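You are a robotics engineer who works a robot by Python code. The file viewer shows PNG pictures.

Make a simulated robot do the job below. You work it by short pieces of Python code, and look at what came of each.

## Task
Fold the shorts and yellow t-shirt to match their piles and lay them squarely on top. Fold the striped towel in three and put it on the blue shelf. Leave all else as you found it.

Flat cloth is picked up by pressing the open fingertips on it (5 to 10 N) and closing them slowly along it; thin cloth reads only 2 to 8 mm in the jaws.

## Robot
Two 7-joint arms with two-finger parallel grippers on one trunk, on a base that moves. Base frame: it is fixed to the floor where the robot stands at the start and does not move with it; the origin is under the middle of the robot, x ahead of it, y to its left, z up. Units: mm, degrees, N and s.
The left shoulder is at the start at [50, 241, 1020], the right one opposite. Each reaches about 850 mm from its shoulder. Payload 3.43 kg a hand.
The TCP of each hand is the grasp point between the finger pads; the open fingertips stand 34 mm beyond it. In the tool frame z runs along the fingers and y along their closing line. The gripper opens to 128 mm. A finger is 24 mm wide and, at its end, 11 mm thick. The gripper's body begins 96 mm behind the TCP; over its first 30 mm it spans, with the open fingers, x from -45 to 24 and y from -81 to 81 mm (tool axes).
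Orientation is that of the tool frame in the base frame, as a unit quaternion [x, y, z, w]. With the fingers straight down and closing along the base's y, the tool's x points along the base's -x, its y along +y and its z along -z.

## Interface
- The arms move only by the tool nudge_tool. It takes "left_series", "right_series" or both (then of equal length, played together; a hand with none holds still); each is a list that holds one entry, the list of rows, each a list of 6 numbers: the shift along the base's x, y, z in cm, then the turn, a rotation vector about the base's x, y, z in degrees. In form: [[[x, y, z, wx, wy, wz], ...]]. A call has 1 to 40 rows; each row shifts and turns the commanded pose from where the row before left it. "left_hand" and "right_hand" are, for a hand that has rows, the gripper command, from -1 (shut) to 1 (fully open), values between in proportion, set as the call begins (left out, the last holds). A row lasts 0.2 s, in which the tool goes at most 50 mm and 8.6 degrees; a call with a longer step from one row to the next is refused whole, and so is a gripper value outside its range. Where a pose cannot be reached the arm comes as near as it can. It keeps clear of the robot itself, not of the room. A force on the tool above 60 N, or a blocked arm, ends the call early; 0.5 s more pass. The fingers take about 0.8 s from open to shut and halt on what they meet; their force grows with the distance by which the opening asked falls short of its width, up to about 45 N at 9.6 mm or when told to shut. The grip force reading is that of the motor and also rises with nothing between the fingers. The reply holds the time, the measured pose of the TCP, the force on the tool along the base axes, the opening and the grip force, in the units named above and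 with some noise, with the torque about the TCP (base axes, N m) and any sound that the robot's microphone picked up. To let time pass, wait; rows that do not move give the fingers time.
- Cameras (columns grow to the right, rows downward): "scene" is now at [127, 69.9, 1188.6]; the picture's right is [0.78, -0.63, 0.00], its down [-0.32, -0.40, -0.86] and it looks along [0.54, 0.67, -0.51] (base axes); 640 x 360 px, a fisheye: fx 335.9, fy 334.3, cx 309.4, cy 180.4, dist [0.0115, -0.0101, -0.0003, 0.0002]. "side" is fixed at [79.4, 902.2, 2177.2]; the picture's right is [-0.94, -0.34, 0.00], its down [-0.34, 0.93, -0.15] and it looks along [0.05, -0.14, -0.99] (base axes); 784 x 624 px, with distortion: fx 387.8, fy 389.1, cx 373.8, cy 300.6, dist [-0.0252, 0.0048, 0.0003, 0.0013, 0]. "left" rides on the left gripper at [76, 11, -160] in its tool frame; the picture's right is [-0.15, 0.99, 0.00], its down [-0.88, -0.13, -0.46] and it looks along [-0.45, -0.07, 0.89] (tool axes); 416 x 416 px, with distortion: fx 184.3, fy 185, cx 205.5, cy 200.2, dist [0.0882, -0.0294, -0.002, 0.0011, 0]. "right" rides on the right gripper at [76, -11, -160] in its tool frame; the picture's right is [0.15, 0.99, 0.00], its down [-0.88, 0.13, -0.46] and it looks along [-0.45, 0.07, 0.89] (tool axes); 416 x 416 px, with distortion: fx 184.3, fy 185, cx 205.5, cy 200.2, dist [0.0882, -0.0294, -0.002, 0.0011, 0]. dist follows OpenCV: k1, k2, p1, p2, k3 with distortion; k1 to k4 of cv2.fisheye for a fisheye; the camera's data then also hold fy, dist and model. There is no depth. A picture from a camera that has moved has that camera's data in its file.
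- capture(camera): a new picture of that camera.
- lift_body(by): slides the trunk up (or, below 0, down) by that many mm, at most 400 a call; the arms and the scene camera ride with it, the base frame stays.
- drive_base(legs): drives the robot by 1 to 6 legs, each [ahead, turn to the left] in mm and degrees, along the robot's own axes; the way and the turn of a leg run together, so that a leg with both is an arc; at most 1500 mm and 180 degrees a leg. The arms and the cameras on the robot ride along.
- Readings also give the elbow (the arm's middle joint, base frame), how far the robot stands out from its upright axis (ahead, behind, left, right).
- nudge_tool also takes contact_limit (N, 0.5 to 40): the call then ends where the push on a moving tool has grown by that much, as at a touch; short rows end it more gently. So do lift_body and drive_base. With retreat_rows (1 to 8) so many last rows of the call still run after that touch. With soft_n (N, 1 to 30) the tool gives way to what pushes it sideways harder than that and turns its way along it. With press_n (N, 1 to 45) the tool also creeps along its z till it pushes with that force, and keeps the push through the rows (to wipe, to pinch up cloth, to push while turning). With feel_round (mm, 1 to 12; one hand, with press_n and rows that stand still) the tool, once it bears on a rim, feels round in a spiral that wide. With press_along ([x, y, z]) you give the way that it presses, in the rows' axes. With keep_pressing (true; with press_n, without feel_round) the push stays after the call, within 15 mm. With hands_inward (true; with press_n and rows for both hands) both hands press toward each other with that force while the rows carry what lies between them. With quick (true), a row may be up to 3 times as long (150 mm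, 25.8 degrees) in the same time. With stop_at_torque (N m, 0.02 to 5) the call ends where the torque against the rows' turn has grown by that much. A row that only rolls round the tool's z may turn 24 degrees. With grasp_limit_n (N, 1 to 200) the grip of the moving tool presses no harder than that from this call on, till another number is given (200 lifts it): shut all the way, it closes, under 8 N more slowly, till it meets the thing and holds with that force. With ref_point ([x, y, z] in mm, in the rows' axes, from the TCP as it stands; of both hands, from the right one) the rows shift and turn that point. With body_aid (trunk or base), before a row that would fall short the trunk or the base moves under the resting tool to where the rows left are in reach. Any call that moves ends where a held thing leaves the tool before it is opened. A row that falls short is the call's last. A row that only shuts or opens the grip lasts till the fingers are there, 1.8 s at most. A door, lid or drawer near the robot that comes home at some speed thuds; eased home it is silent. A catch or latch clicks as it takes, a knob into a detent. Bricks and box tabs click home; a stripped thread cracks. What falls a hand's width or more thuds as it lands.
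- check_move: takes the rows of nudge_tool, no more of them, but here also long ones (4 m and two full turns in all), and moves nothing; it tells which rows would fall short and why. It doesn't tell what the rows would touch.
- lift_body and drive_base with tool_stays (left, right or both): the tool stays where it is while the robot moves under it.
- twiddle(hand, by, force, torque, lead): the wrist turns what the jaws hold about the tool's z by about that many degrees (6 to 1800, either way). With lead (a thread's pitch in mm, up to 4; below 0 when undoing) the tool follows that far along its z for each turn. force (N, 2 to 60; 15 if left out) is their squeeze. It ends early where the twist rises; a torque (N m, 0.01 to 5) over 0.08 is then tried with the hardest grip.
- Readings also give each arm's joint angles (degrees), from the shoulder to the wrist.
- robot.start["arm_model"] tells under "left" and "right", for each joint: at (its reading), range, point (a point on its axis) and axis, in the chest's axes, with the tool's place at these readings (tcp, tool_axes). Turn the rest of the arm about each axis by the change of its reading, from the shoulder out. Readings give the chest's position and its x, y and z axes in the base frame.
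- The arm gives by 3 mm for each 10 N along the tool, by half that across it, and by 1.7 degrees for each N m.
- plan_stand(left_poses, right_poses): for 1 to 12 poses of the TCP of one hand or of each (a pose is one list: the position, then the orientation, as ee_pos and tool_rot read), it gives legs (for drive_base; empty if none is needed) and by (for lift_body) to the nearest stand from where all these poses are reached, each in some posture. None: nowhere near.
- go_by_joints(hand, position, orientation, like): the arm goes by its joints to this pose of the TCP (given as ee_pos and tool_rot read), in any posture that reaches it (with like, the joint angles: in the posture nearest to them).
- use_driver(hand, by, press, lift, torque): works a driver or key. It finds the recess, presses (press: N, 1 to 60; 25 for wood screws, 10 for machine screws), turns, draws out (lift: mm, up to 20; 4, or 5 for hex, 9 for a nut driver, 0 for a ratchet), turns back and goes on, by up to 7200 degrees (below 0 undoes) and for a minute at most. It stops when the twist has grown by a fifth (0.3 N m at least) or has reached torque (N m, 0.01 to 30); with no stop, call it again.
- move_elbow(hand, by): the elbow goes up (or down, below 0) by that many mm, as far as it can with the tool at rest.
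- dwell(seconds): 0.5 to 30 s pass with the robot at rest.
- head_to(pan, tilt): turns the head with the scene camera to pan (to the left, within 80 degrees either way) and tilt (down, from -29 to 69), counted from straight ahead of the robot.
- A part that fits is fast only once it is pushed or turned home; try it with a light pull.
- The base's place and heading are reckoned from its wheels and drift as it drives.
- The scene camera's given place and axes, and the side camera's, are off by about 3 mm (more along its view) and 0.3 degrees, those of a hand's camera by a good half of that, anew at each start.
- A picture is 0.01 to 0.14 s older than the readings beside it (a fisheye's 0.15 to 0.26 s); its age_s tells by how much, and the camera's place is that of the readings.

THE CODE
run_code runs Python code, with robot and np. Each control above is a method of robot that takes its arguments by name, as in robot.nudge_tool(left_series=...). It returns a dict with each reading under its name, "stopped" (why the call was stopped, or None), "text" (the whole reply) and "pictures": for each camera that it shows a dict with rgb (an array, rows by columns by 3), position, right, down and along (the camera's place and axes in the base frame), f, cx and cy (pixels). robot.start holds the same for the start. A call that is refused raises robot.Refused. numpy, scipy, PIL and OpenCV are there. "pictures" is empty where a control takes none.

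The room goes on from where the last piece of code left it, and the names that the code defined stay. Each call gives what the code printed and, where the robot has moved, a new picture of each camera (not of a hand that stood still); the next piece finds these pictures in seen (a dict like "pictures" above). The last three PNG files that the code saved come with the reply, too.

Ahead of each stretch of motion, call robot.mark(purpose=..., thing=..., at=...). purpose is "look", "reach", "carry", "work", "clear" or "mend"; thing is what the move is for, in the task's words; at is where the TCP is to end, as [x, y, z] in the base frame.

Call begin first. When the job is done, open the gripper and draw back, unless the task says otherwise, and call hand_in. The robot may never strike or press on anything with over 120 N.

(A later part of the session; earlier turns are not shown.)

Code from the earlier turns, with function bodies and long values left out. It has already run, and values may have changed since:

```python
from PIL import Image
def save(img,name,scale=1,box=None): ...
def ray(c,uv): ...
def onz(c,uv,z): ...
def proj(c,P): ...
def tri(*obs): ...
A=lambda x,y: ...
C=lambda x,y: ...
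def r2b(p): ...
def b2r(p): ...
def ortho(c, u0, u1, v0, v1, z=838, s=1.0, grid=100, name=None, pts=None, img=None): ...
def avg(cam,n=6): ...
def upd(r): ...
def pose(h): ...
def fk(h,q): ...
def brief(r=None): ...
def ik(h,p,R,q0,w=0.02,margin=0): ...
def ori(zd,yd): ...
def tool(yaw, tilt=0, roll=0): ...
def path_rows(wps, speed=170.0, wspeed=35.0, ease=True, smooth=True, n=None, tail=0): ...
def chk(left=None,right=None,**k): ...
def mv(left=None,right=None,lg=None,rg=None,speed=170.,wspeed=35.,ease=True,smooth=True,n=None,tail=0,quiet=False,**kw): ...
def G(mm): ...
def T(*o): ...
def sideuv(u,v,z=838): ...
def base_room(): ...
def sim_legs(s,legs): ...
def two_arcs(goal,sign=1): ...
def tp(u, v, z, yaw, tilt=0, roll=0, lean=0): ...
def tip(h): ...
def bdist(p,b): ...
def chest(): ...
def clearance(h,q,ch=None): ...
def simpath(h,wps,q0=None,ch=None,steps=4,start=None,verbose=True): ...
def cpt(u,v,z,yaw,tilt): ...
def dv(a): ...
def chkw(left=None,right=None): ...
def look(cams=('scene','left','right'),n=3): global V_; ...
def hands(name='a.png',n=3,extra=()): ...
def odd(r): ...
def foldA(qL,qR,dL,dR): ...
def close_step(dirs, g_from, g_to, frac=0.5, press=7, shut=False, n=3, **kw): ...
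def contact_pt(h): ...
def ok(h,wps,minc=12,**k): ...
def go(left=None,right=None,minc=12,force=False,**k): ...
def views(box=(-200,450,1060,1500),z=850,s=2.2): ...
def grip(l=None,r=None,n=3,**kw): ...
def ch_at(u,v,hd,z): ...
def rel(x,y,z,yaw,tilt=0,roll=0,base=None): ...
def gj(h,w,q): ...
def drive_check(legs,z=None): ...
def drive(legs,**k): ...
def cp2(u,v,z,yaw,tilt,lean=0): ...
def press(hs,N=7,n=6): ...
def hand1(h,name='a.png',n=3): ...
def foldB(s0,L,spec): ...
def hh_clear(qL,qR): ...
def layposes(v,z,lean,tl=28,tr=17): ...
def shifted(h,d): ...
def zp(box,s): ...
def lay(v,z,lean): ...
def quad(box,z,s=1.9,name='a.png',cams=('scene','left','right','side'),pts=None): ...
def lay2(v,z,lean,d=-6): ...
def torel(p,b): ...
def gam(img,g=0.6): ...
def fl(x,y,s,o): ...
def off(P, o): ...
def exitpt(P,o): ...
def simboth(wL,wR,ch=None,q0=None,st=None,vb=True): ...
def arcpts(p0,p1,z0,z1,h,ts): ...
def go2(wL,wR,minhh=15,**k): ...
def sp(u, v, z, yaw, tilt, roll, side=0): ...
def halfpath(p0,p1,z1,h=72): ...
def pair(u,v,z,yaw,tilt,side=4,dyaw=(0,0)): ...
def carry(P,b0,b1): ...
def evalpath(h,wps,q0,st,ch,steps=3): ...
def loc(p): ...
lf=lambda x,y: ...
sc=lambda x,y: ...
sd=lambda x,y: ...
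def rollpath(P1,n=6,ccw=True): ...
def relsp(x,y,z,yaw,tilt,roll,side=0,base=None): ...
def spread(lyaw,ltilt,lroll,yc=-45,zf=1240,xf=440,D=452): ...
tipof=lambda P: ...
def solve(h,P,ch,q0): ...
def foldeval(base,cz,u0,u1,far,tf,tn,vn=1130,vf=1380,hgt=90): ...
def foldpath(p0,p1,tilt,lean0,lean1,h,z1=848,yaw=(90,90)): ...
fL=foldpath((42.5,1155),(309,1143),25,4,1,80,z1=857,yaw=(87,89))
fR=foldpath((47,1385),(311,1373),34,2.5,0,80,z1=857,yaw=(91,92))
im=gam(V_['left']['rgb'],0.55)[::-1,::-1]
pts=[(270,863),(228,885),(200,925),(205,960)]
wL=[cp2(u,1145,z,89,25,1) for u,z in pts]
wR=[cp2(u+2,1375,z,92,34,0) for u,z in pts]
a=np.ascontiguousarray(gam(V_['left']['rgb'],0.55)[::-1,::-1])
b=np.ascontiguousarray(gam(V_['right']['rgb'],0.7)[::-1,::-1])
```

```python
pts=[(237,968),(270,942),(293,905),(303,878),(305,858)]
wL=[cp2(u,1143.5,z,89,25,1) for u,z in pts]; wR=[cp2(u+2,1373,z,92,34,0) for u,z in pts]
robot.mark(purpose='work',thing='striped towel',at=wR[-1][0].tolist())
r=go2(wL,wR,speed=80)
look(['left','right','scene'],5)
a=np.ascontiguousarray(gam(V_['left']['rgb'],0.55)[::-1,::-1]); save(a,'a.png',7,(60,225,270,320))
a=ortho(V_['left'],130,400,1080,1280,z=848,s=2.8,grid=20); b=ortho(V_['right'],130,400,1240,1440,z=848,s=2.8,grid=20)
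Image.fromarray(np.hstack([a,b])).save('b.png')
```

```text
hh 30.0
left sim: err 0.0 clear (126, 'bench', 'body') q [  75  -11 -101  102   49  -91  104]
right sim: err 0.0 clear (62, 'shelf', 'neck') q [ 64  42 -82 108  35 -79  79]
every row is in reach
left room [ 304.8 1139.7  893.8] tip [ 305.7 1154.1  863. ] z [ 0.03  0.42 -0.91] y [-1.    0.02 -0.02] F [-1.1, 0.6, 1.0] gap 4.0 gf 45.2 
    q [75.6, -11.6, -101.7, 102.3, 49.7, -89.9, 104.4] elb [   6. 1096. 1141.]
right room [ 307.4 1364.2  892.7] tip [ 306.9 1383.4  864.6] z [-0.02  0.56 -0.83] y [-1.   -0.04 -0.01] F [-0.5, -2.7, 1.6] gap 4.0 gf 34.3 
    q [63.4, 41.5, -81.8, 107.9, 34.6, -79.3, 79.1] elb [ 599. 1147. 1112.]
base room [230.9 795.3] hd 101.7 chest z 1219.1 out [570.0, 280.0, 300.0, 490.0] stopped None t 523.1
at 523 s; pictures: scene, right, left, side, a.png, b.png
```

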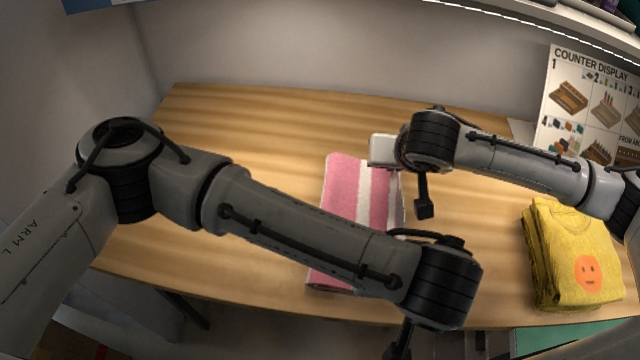

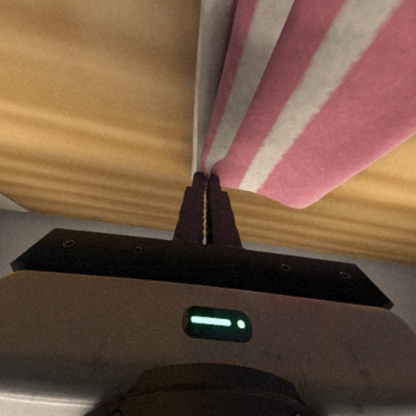

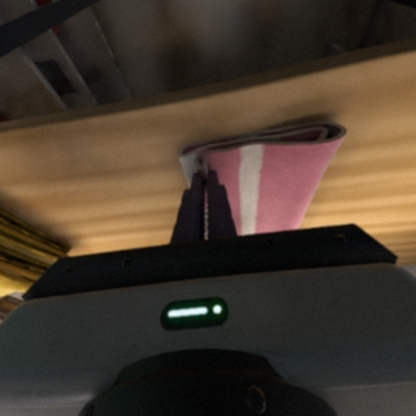

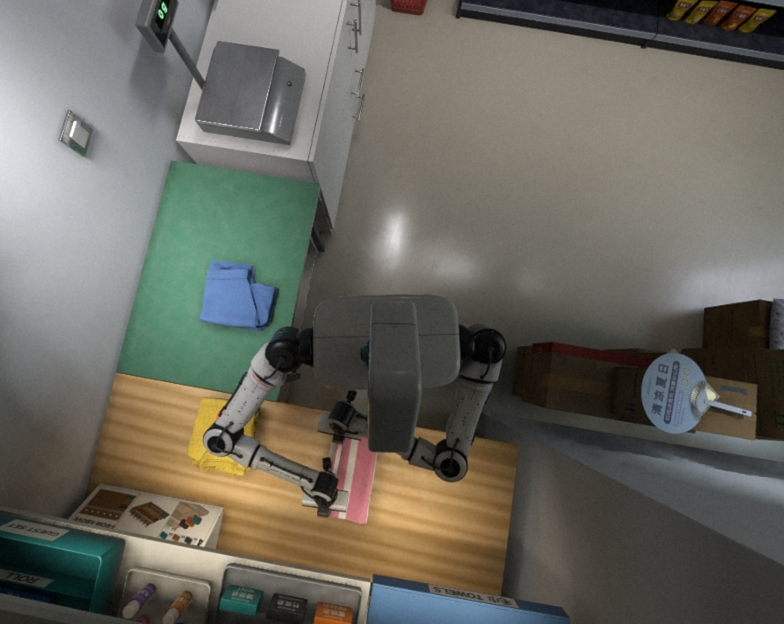

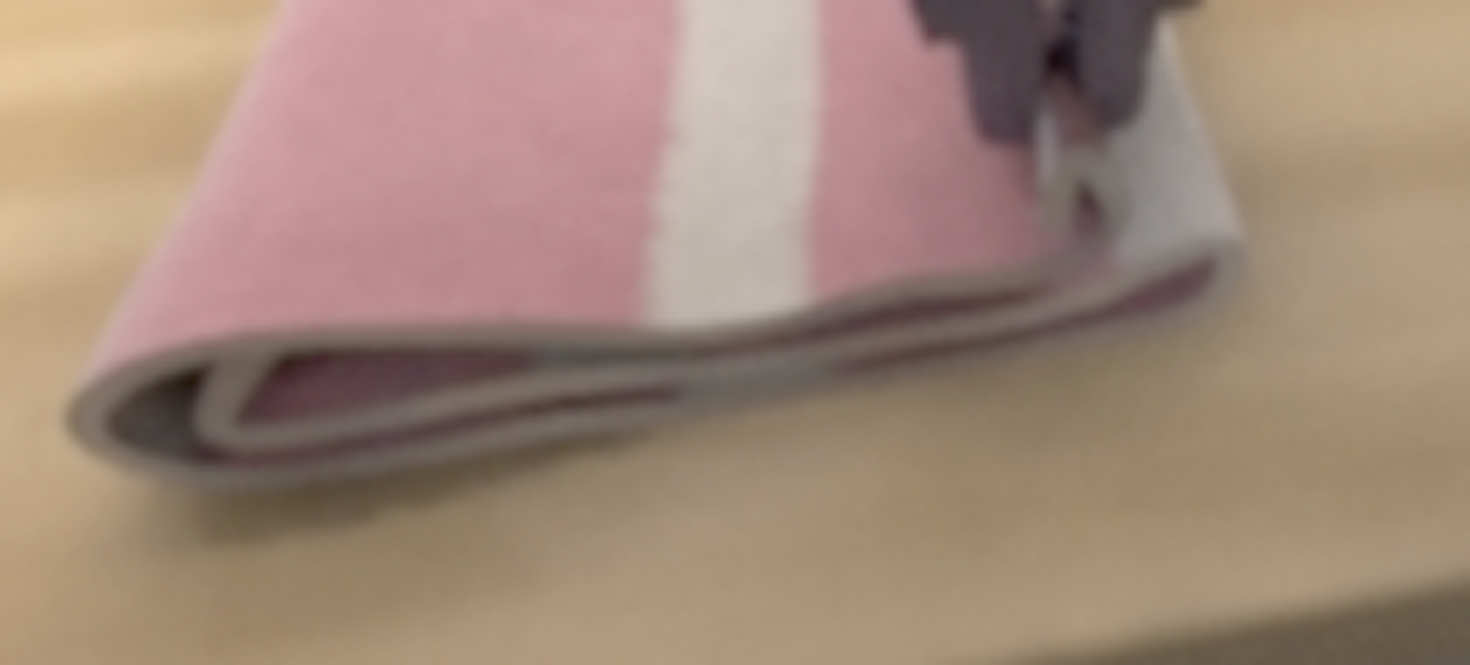

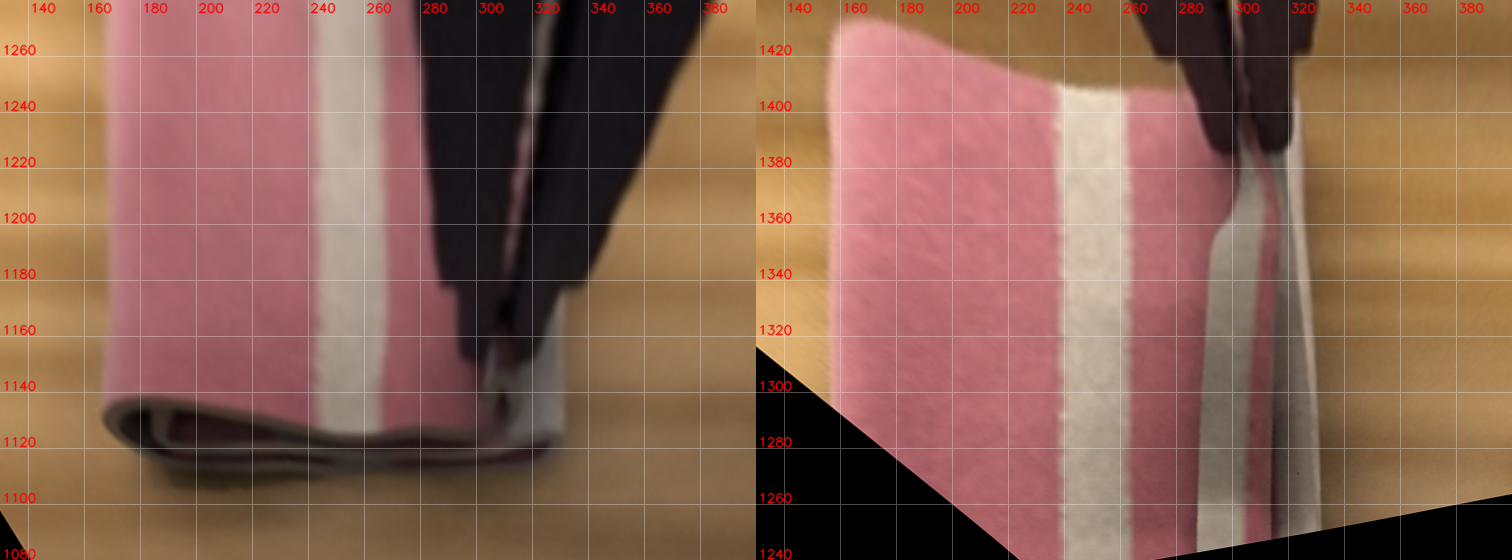

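```python
wL=[cp2(295,1143.5,863,89,25,1),cp2(285,1143.5,860,89,25,1)]; wR=[cp2(295,1373,863,92,34,0),cp2(283,1373,860,92,34,0)]
robot.mark(purpose='mend',thing='striped towel',at=wR[-1][0].tolist())
r=go2(wL,wR,speed=30)
look(['left','right','scene'],5)
a=np.ascontiguousarray(gam(V_['left']['rgb'],0.55)[::-1,::-1]); save(a,'a.png',7,(60,225,270,320))
a=ortho(V_['left'],120,390,1080,1280,z=848,s=2.8,grid=20); b=ortho(V_['right'],120,390,1240,1440,z=848,s=2.8,grid=20)
Image.fromarray(np.hstack([a,b])).save('b.png')
```

```text
hh 30.0
left sim: err 0.0 clear (128, 'bench', 'body') q [  76   -8 -102  106   50  -90  105]
right sim: err 0.0 clear (107, 'shelf', 'wrist') q [ 64  37 -82 106  35 -81  80]
every row is in reach
left room [ 283.9 1140.1  896. ] tip [ 284.7 1154.5  865.2] z [ 0.02  0.42 -0.91] y [-1.    0.03 -0.02] F [0.8, 1.2, -0.1] gap 4.0 gf 45.2 
    q [76.0, -7.7, -101.7, 106.2, 49.3, -90.0, 104.5] elb [ -16. 1097. 1142.]
right room [ 282.9 1363.5  895.1] tip [ 282.  1382.6  866.9] z [-0.02  0.56 -0.83] y [-1.   -0.04  0.  ] F [-1.0, -0.7, 2.5] gap 4.0 gf 34.4 
    q [64.4, 37.5, -82.5, 105.9, 34.8, -80.5, 80.6] elb [ 579. 1156. 1111.]
base room [230.9 795.3] hd 101.7 chest z 1220.1 out [580.0, 280.0, 300.0, 480.0] stopped None t 525.2
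at 525 s; pictures: scene, right, left, side, a.png, b.png
```

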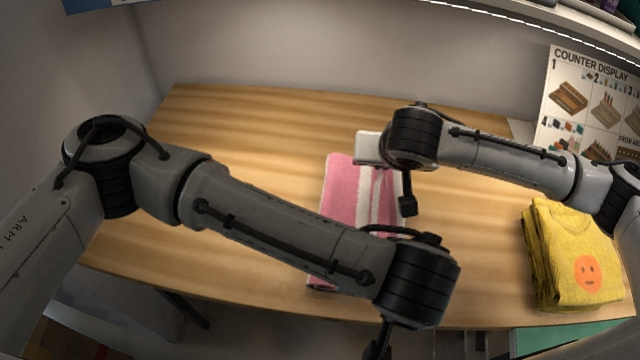

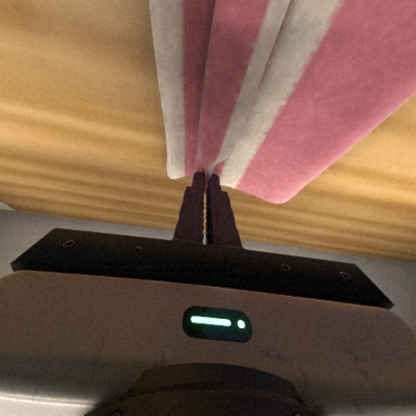

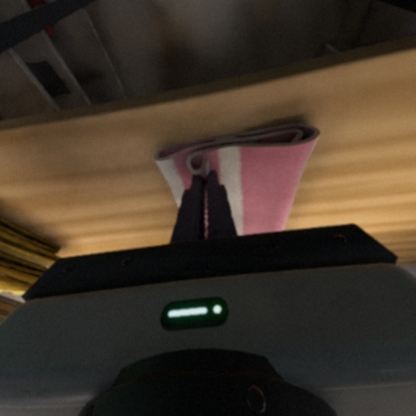

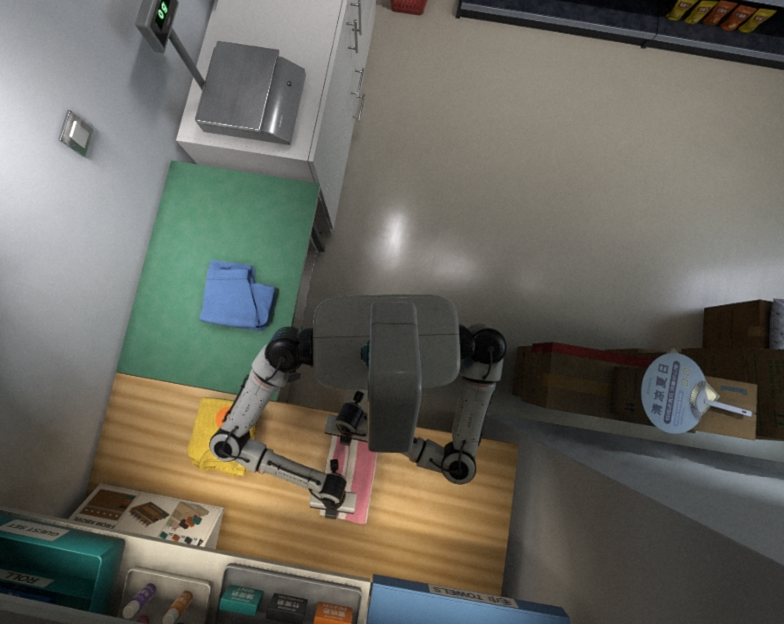

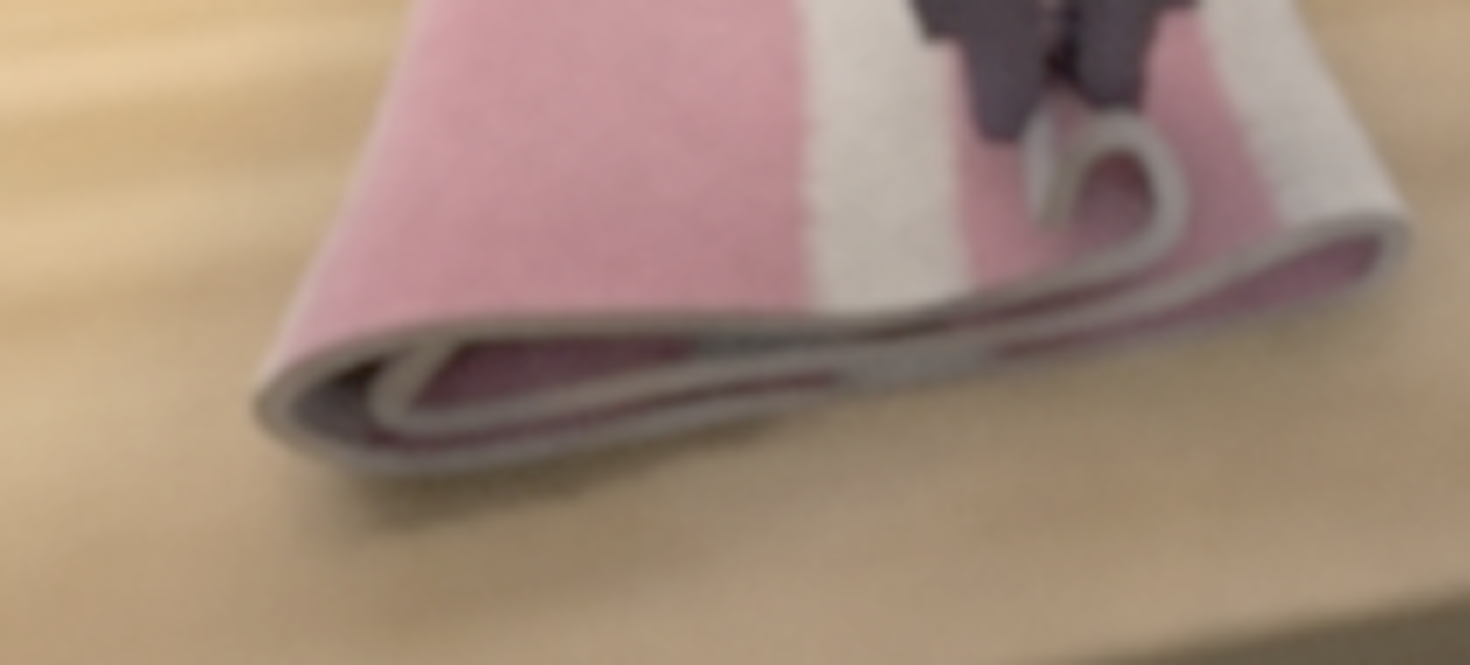

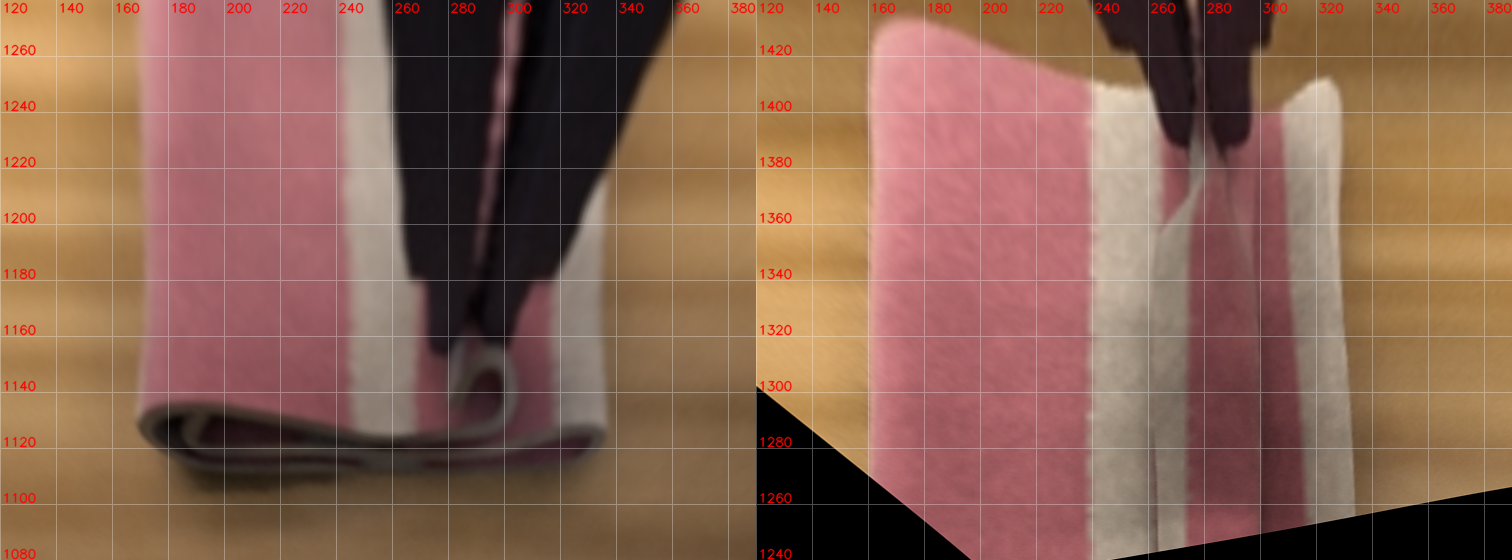

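```python
pts=[(284,892),(257,934),(221,962),(186,970)]
wL=[cp2(u,1144,z,89,25,1) for u,z in pts]; wR=[cp2(u-1,1374,z,92,34,0) for u,z in pts]
robot.mark(purpose='mend',thing='striped towel',at=wR[-1][0].tolist())
r=go2(wL,wR,speed=80)
look(['left','right','scene'],5)
a=np.ascontiguousarray(gam(V_['left']['rgb'],0.55)[::-1,::-1]); save(a,'a.png',6,(130,215,350,345))
a=ortho(V_['left'],120,390,1080,1280,z=846,s=2.8,grid=20); b=ortho(V_['right'],120,390,1240,1440,z=846,s=2.8,grid=20)
Image.fromarray(np.hstack([a,b])).save('b.png')
```

```text
hh 31.0
left sim: err 0.0 clear (145, 'bench', 'body') q [ 86  11 -87 126  63 -98  99]
right sim: err 0.0 clear (60, 'shelf', 'neck') q [ 77  20 -77  97  45 -95  80]
every row is in reach
left room [ 184.7 1141.1 1006.2] tip [ 185.5 1155.5  975.4] z [ 0.03  0.42 -0.91] y [-1.    0.03 -0.02] F [-0.2, -0.2, 0.1] gap 4.0 gf 45.2 
    q [85.4, 11.1, -86.5, 125.8, 62.9, -98.4, 98.8] elb [-117. 1089. 1196.]
right room [ 186.  1365.6 1004.7] tip [ 185.5 1384.4  976.4] z [-0.01  0.55 -0.83] y [-1.   -0.03 -0.  ] F [-0.3, -1.8, 1.9] gap 4.0 gf 34.0 
    q [76.3, 20.0, -76.5, 97.0, 44.5, -95.3, 79.8] elb [ 484. 1195. 1153.]
base room [230.9 795.3] hd 101.7 chest z 1219.3 out [600.0, 280.0, 340.0, 390.0] stopped None t 528.1
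at 528 s; pictures: scene, right, left, side, a.png, b.png
```

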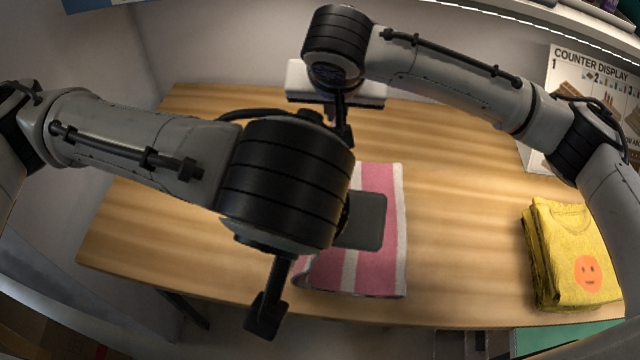

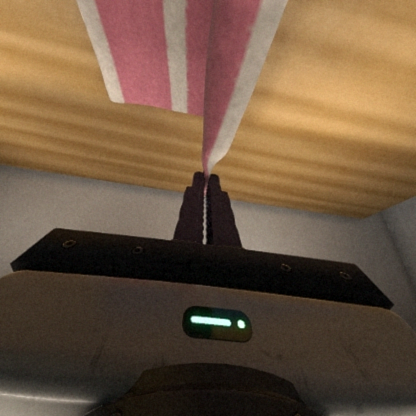

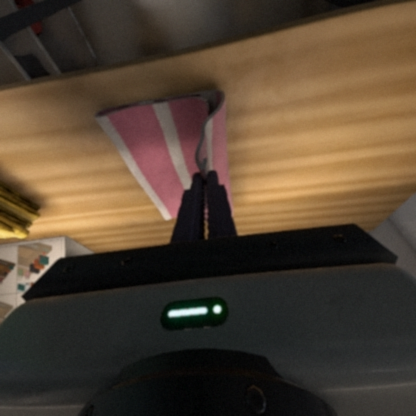

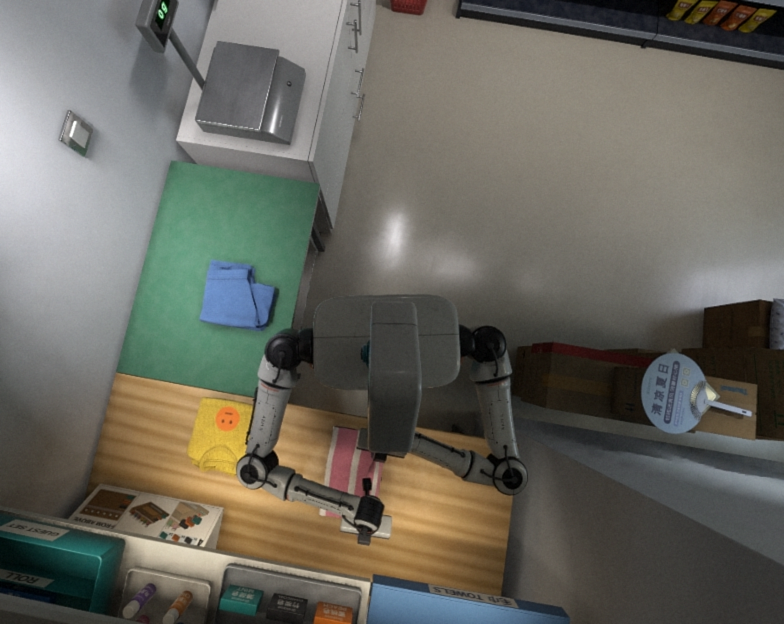

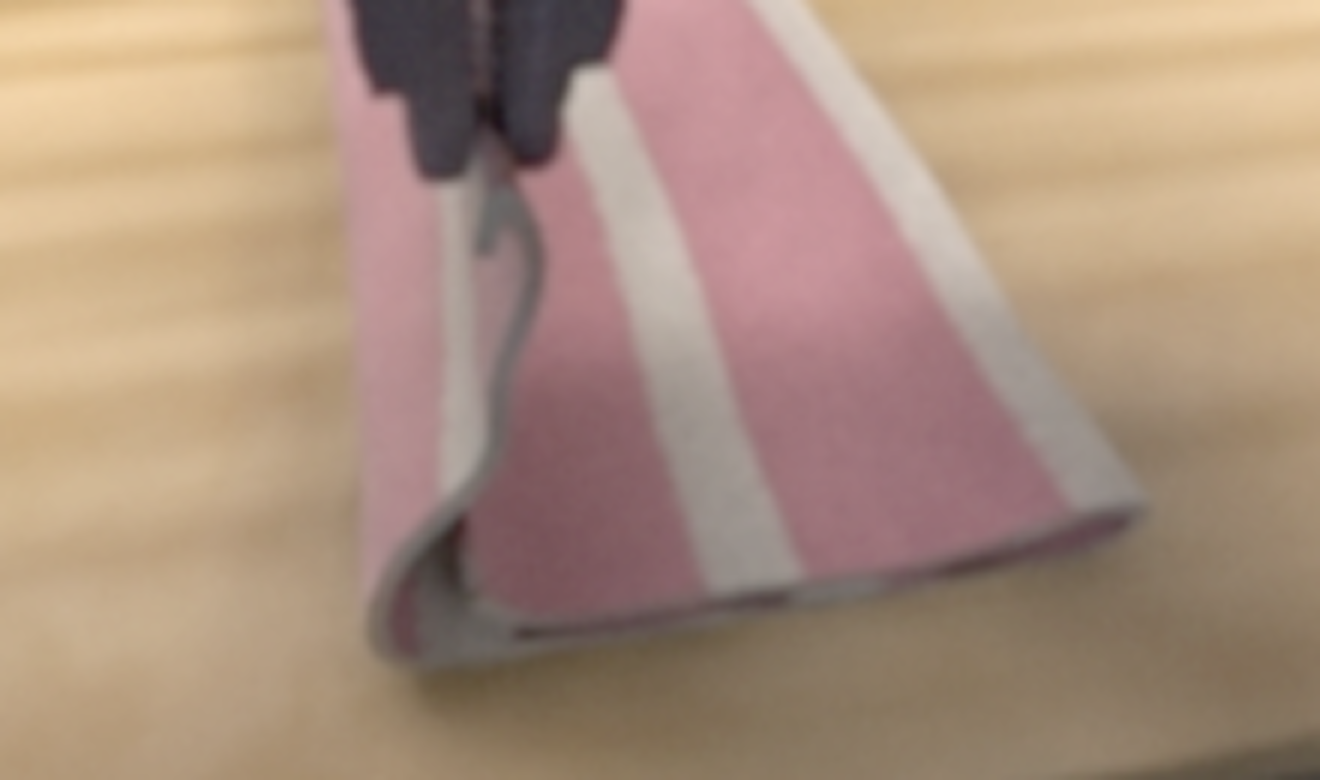

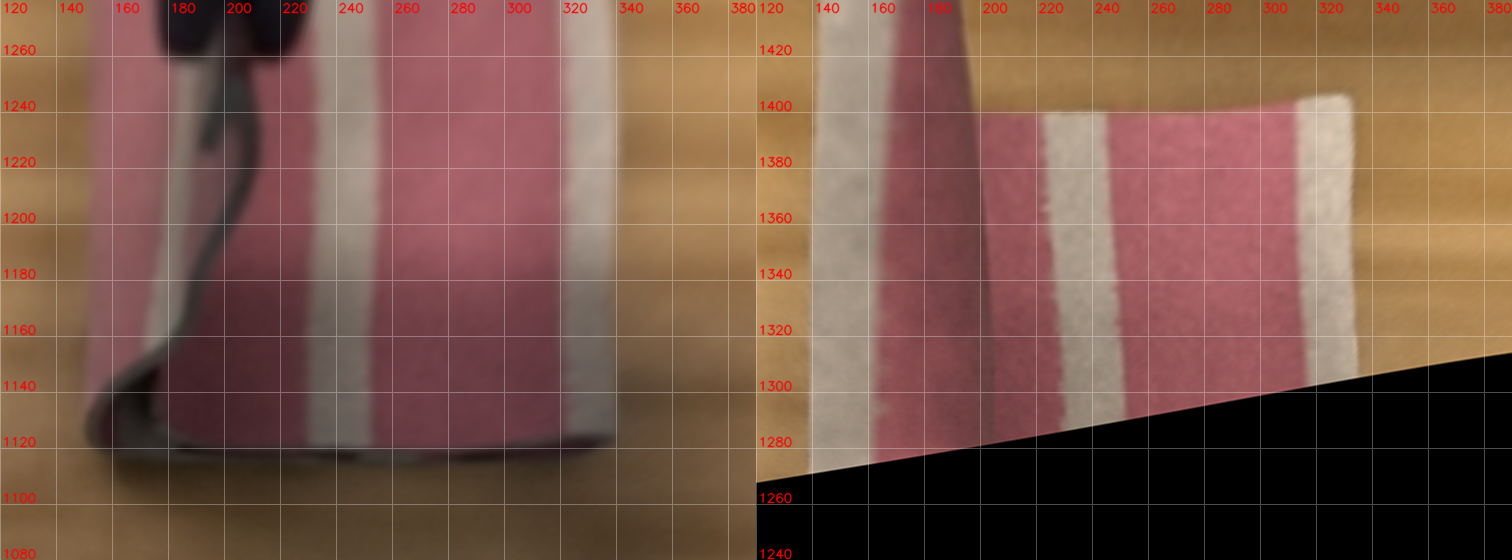

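```python
pts=[(223,970),(257,945),(280,908),(288,880),(288,859)]
wL=[cp2(u,1143.5,z,89,25,1) for u,z in pts]; wR=[cp2(u-4,1373,z,92,34,0) for u,z in pts]
robot.mark(purpose='work',thing='striped towel',at=wR[-1][0].tolist())
r=go2(wL,wR,speed=70)
look(['left','right','scene'],5)
a=np.ascontiguousarray(gam(V_['left']['rgb'],0.55)[::-1,::-1]); save(a,'a.png',7,(60,225,270,320))
a=ortho(V_['left'],120,390,1080,1280,z=848,s=2.8,grid=20); b=ortho(V_['right'],120,390,1240,1440,z=848,s=2.8,grid=20)
Image.fromarray(np.hstack([a,b])).save('b.png')
```

```text
hh 31.0
left sim: err 0.0 clear (127, 'bench', 'body') q [  76   -8 -102  105   49  -90  104]
right sim: err 0.0 clear (59, 'shelf', 'neck') q [ 64  38 -82 106  35 -81  80]
every row is in reach
left room [ 288.3 1139.8  894.7] tip [ 289.2 1154.2  863.9] z [ 0.03  0.42 -0.91] y [-1.    0.03 -0.02] F [-0.2, -0.2, 1.3] gap 4.0 gf 44.8 
    q [76.2, -8.6, -102.0, 105.5, 49.6, -89.7, 104.8] elb [ -11. 1097. 1143.]
right room [ 284.  1363.5  893.5] tip [ 283.3 1382.6  865.4] z [-0.02  0.56 -0.83] y [-1.   -0.04 -0.  ] F [-0.6, -0.6, 1.4] gap 4.0 gf 34.6 
    q [64.0, 37.5, -82.2, 105.9, 34.3, -80.8, 80.4] elb [ 579. 1155. 1109.]
base room [230.9 795.3] hd 101.7 chest z 1219.4 out [580.0, 280.0, 300.0, 480.0] stopped None t 531.6
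at 532 s; pictures: scene, right, left, side, a.png, b.png
```

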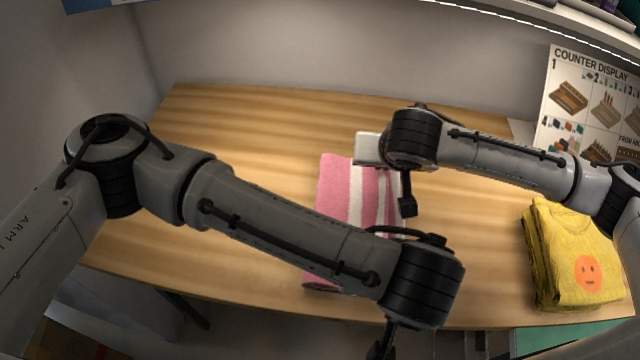

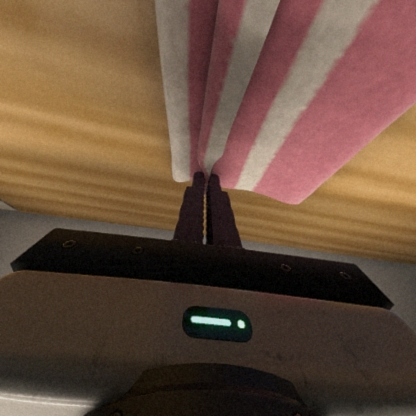

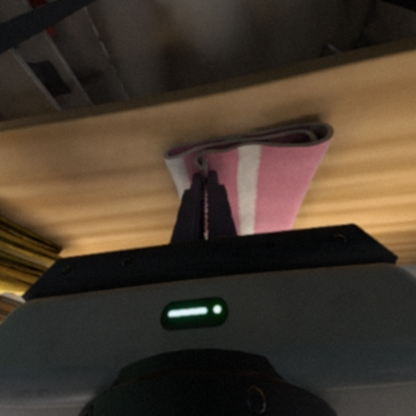

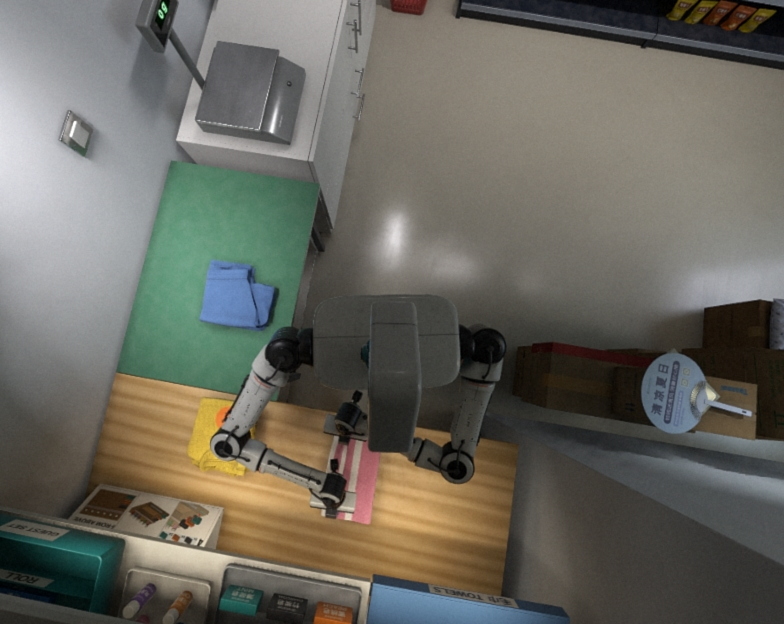

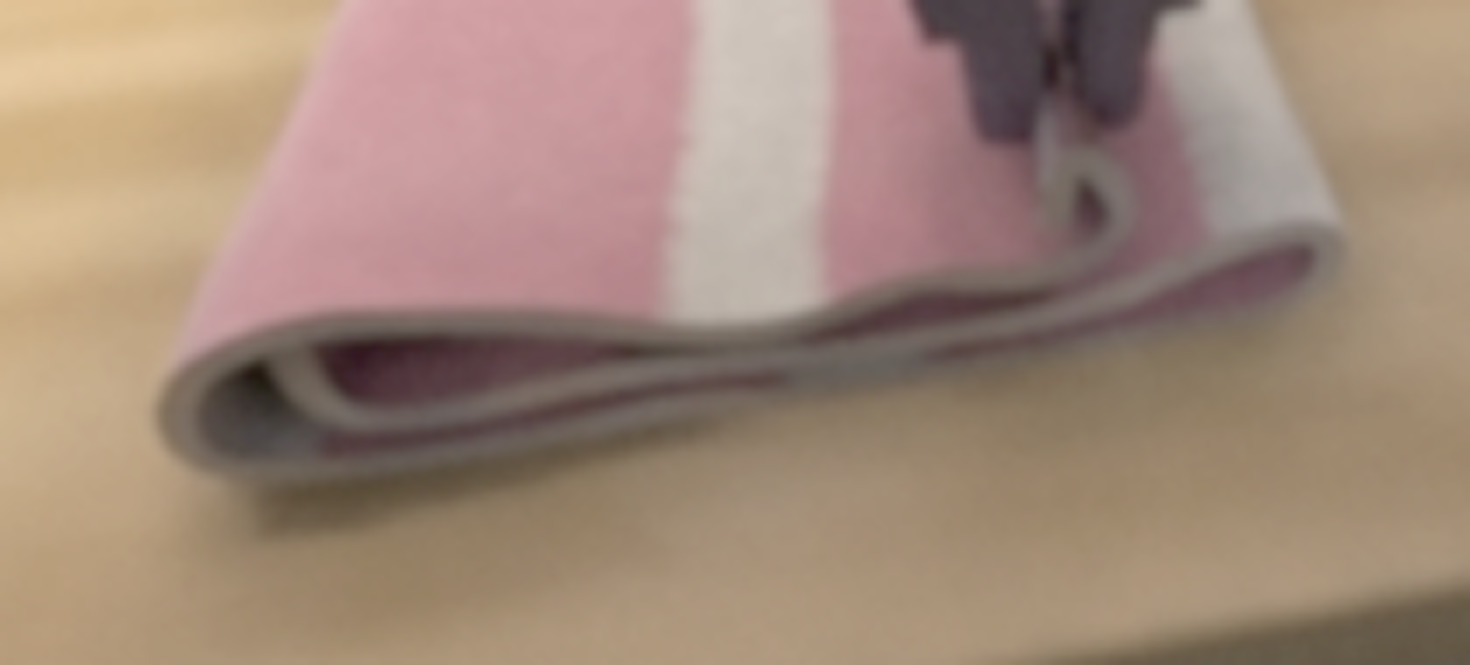

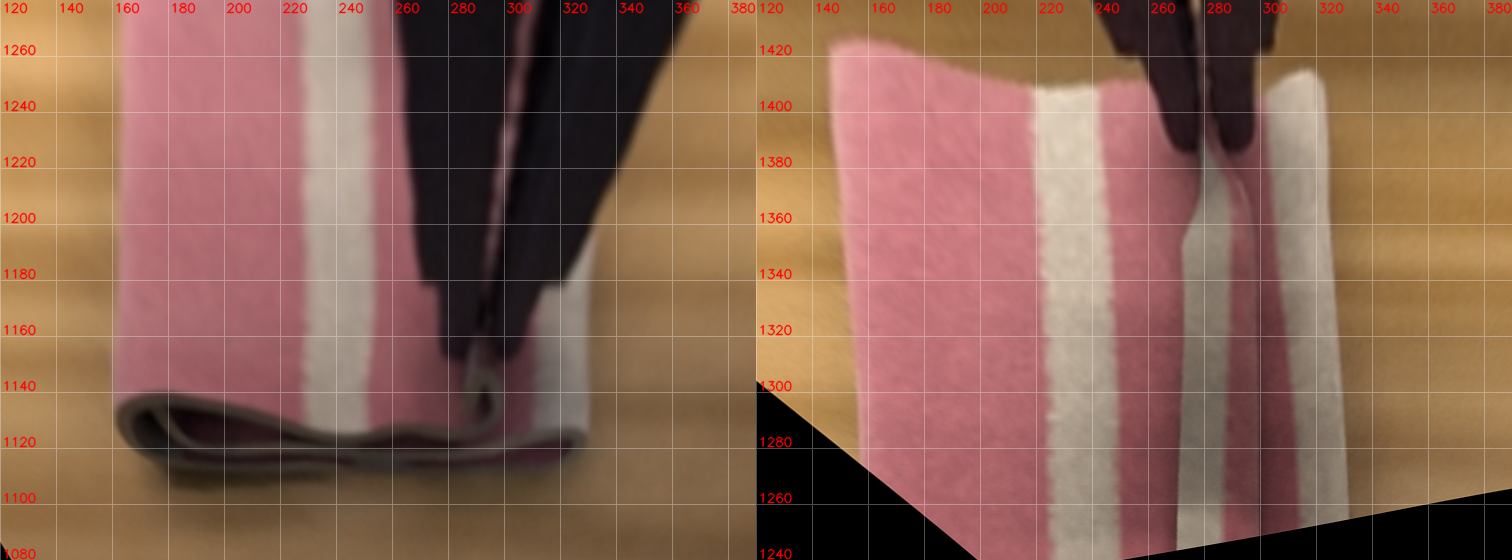

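```python
wL=[cp2(306,1143.5,861,89,24,3),cp2(326,1144,866,89,21,6),cp2(322,1148,892,90,13,2)]
wR=[cp2(302,1373,861,92,33,2),cp2(322,1373,866,92,30,4),cp2(316,1368,892,91,18,0)]
robot.mark(purpose='clear',thing='striped towel',at=wR[-1][0].tolist())
simboth(wL,wR); t=chkw(wL,wR)
if 'every row' in t:
    grip(l=20,r=20,n=3)
    r=go2(wL,wR,speed=60)
    look(['left','right','scene'],5)
    a=np.ascontiguousarray(gam(V_['left']['rgb'],0.55)[::-1,::-1]); save(a,'a.png',6,(40,215,280,340))
    a=ortho(V_['left'],120,390,1080,1280,z=850,s=2.8,grid=20); b=ortho(V_['right'],120,390,1240,1440,z=850,s=2.8,grid=20)
    Image.fromarray(np.hstack([a,b])).save('b.png')
```

```text
left q [  76  -10 -101  103   50  -88  103] err 0.0 elb [  -5. 1096. 1142.] (127, 'bench', 'body')
right q [ 65  39 -82 106  36 -82  79] err 0.0 elb [ 586. 1154. 1113.] (104, 'shelf', 'wrist')
   hh 31.0 dist 223
left q [ 75 -10 -98 101  53 -85 100] err 0.0 elb [  -2. 1096. 1140.] (128, 'bench', 'body')
right q [ 66  40 -81 105  41 -84  76] err 0.0 elb [ 593. 1154. 1121.] (87, 'shelf', 'wrist')
   hh 29.0 dist 224
left q [ 77 -13 -92  92  65 -90  93] err 0.0 elb [  12. 1098. 1154.] (138, 'bench', 'body')
right q [ 70  39 -75  98  59 -86  66] err 0.0 elb [ 586. 1163. 1138.] (20, 'shelf', 'wrist')
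   hh 39.0 dist 221
every row is in reach
hh 29.0
left sim: err 0.0 clear (127, 'bench', 'body') q [ 77 -13 -92  92  65 -90  93]
right sim: err 0.0 clear (20, 'shelf', 'wrist') q [ 70  39 -75  98  58 -87  66]
every row is in reach
left room [ 321.3 1151.7  927.7] tip [ 322.4 1159.3  894.6] z [ 0.03  0.22 -0.97] y [-1.    0.01 -0.03] F [-0.2, 0.0, -1.3] gap 19.8 gf 0.0 
    q [77.8, -13.2, -92.0, 91.9, 65.2, -90.3, 93.1] elb [  14. 1098. 1155.]
right room [ 316.2 1368.6  928.2] tip [ 315.9 1379.   895.9] z [-0.01  0.31 -0.95] y [-1.   -0.02  0.  ] F [-1.3, -0.4, 3.4] gap 20.2 gf 0.0 
    q [70.5, 39.6, -75.7, 97.7, 59.1, -86.1, 66.4] elb [ 587. 1163. 1140.]
base room [230.9 795.3] hd 101.7 chest z 1219.2 out [570.0, 280.0, 300.0, 490.0] stopped None t 535.0
at 535 s; pictures: scene, right, left, side, a.png, b.png
```

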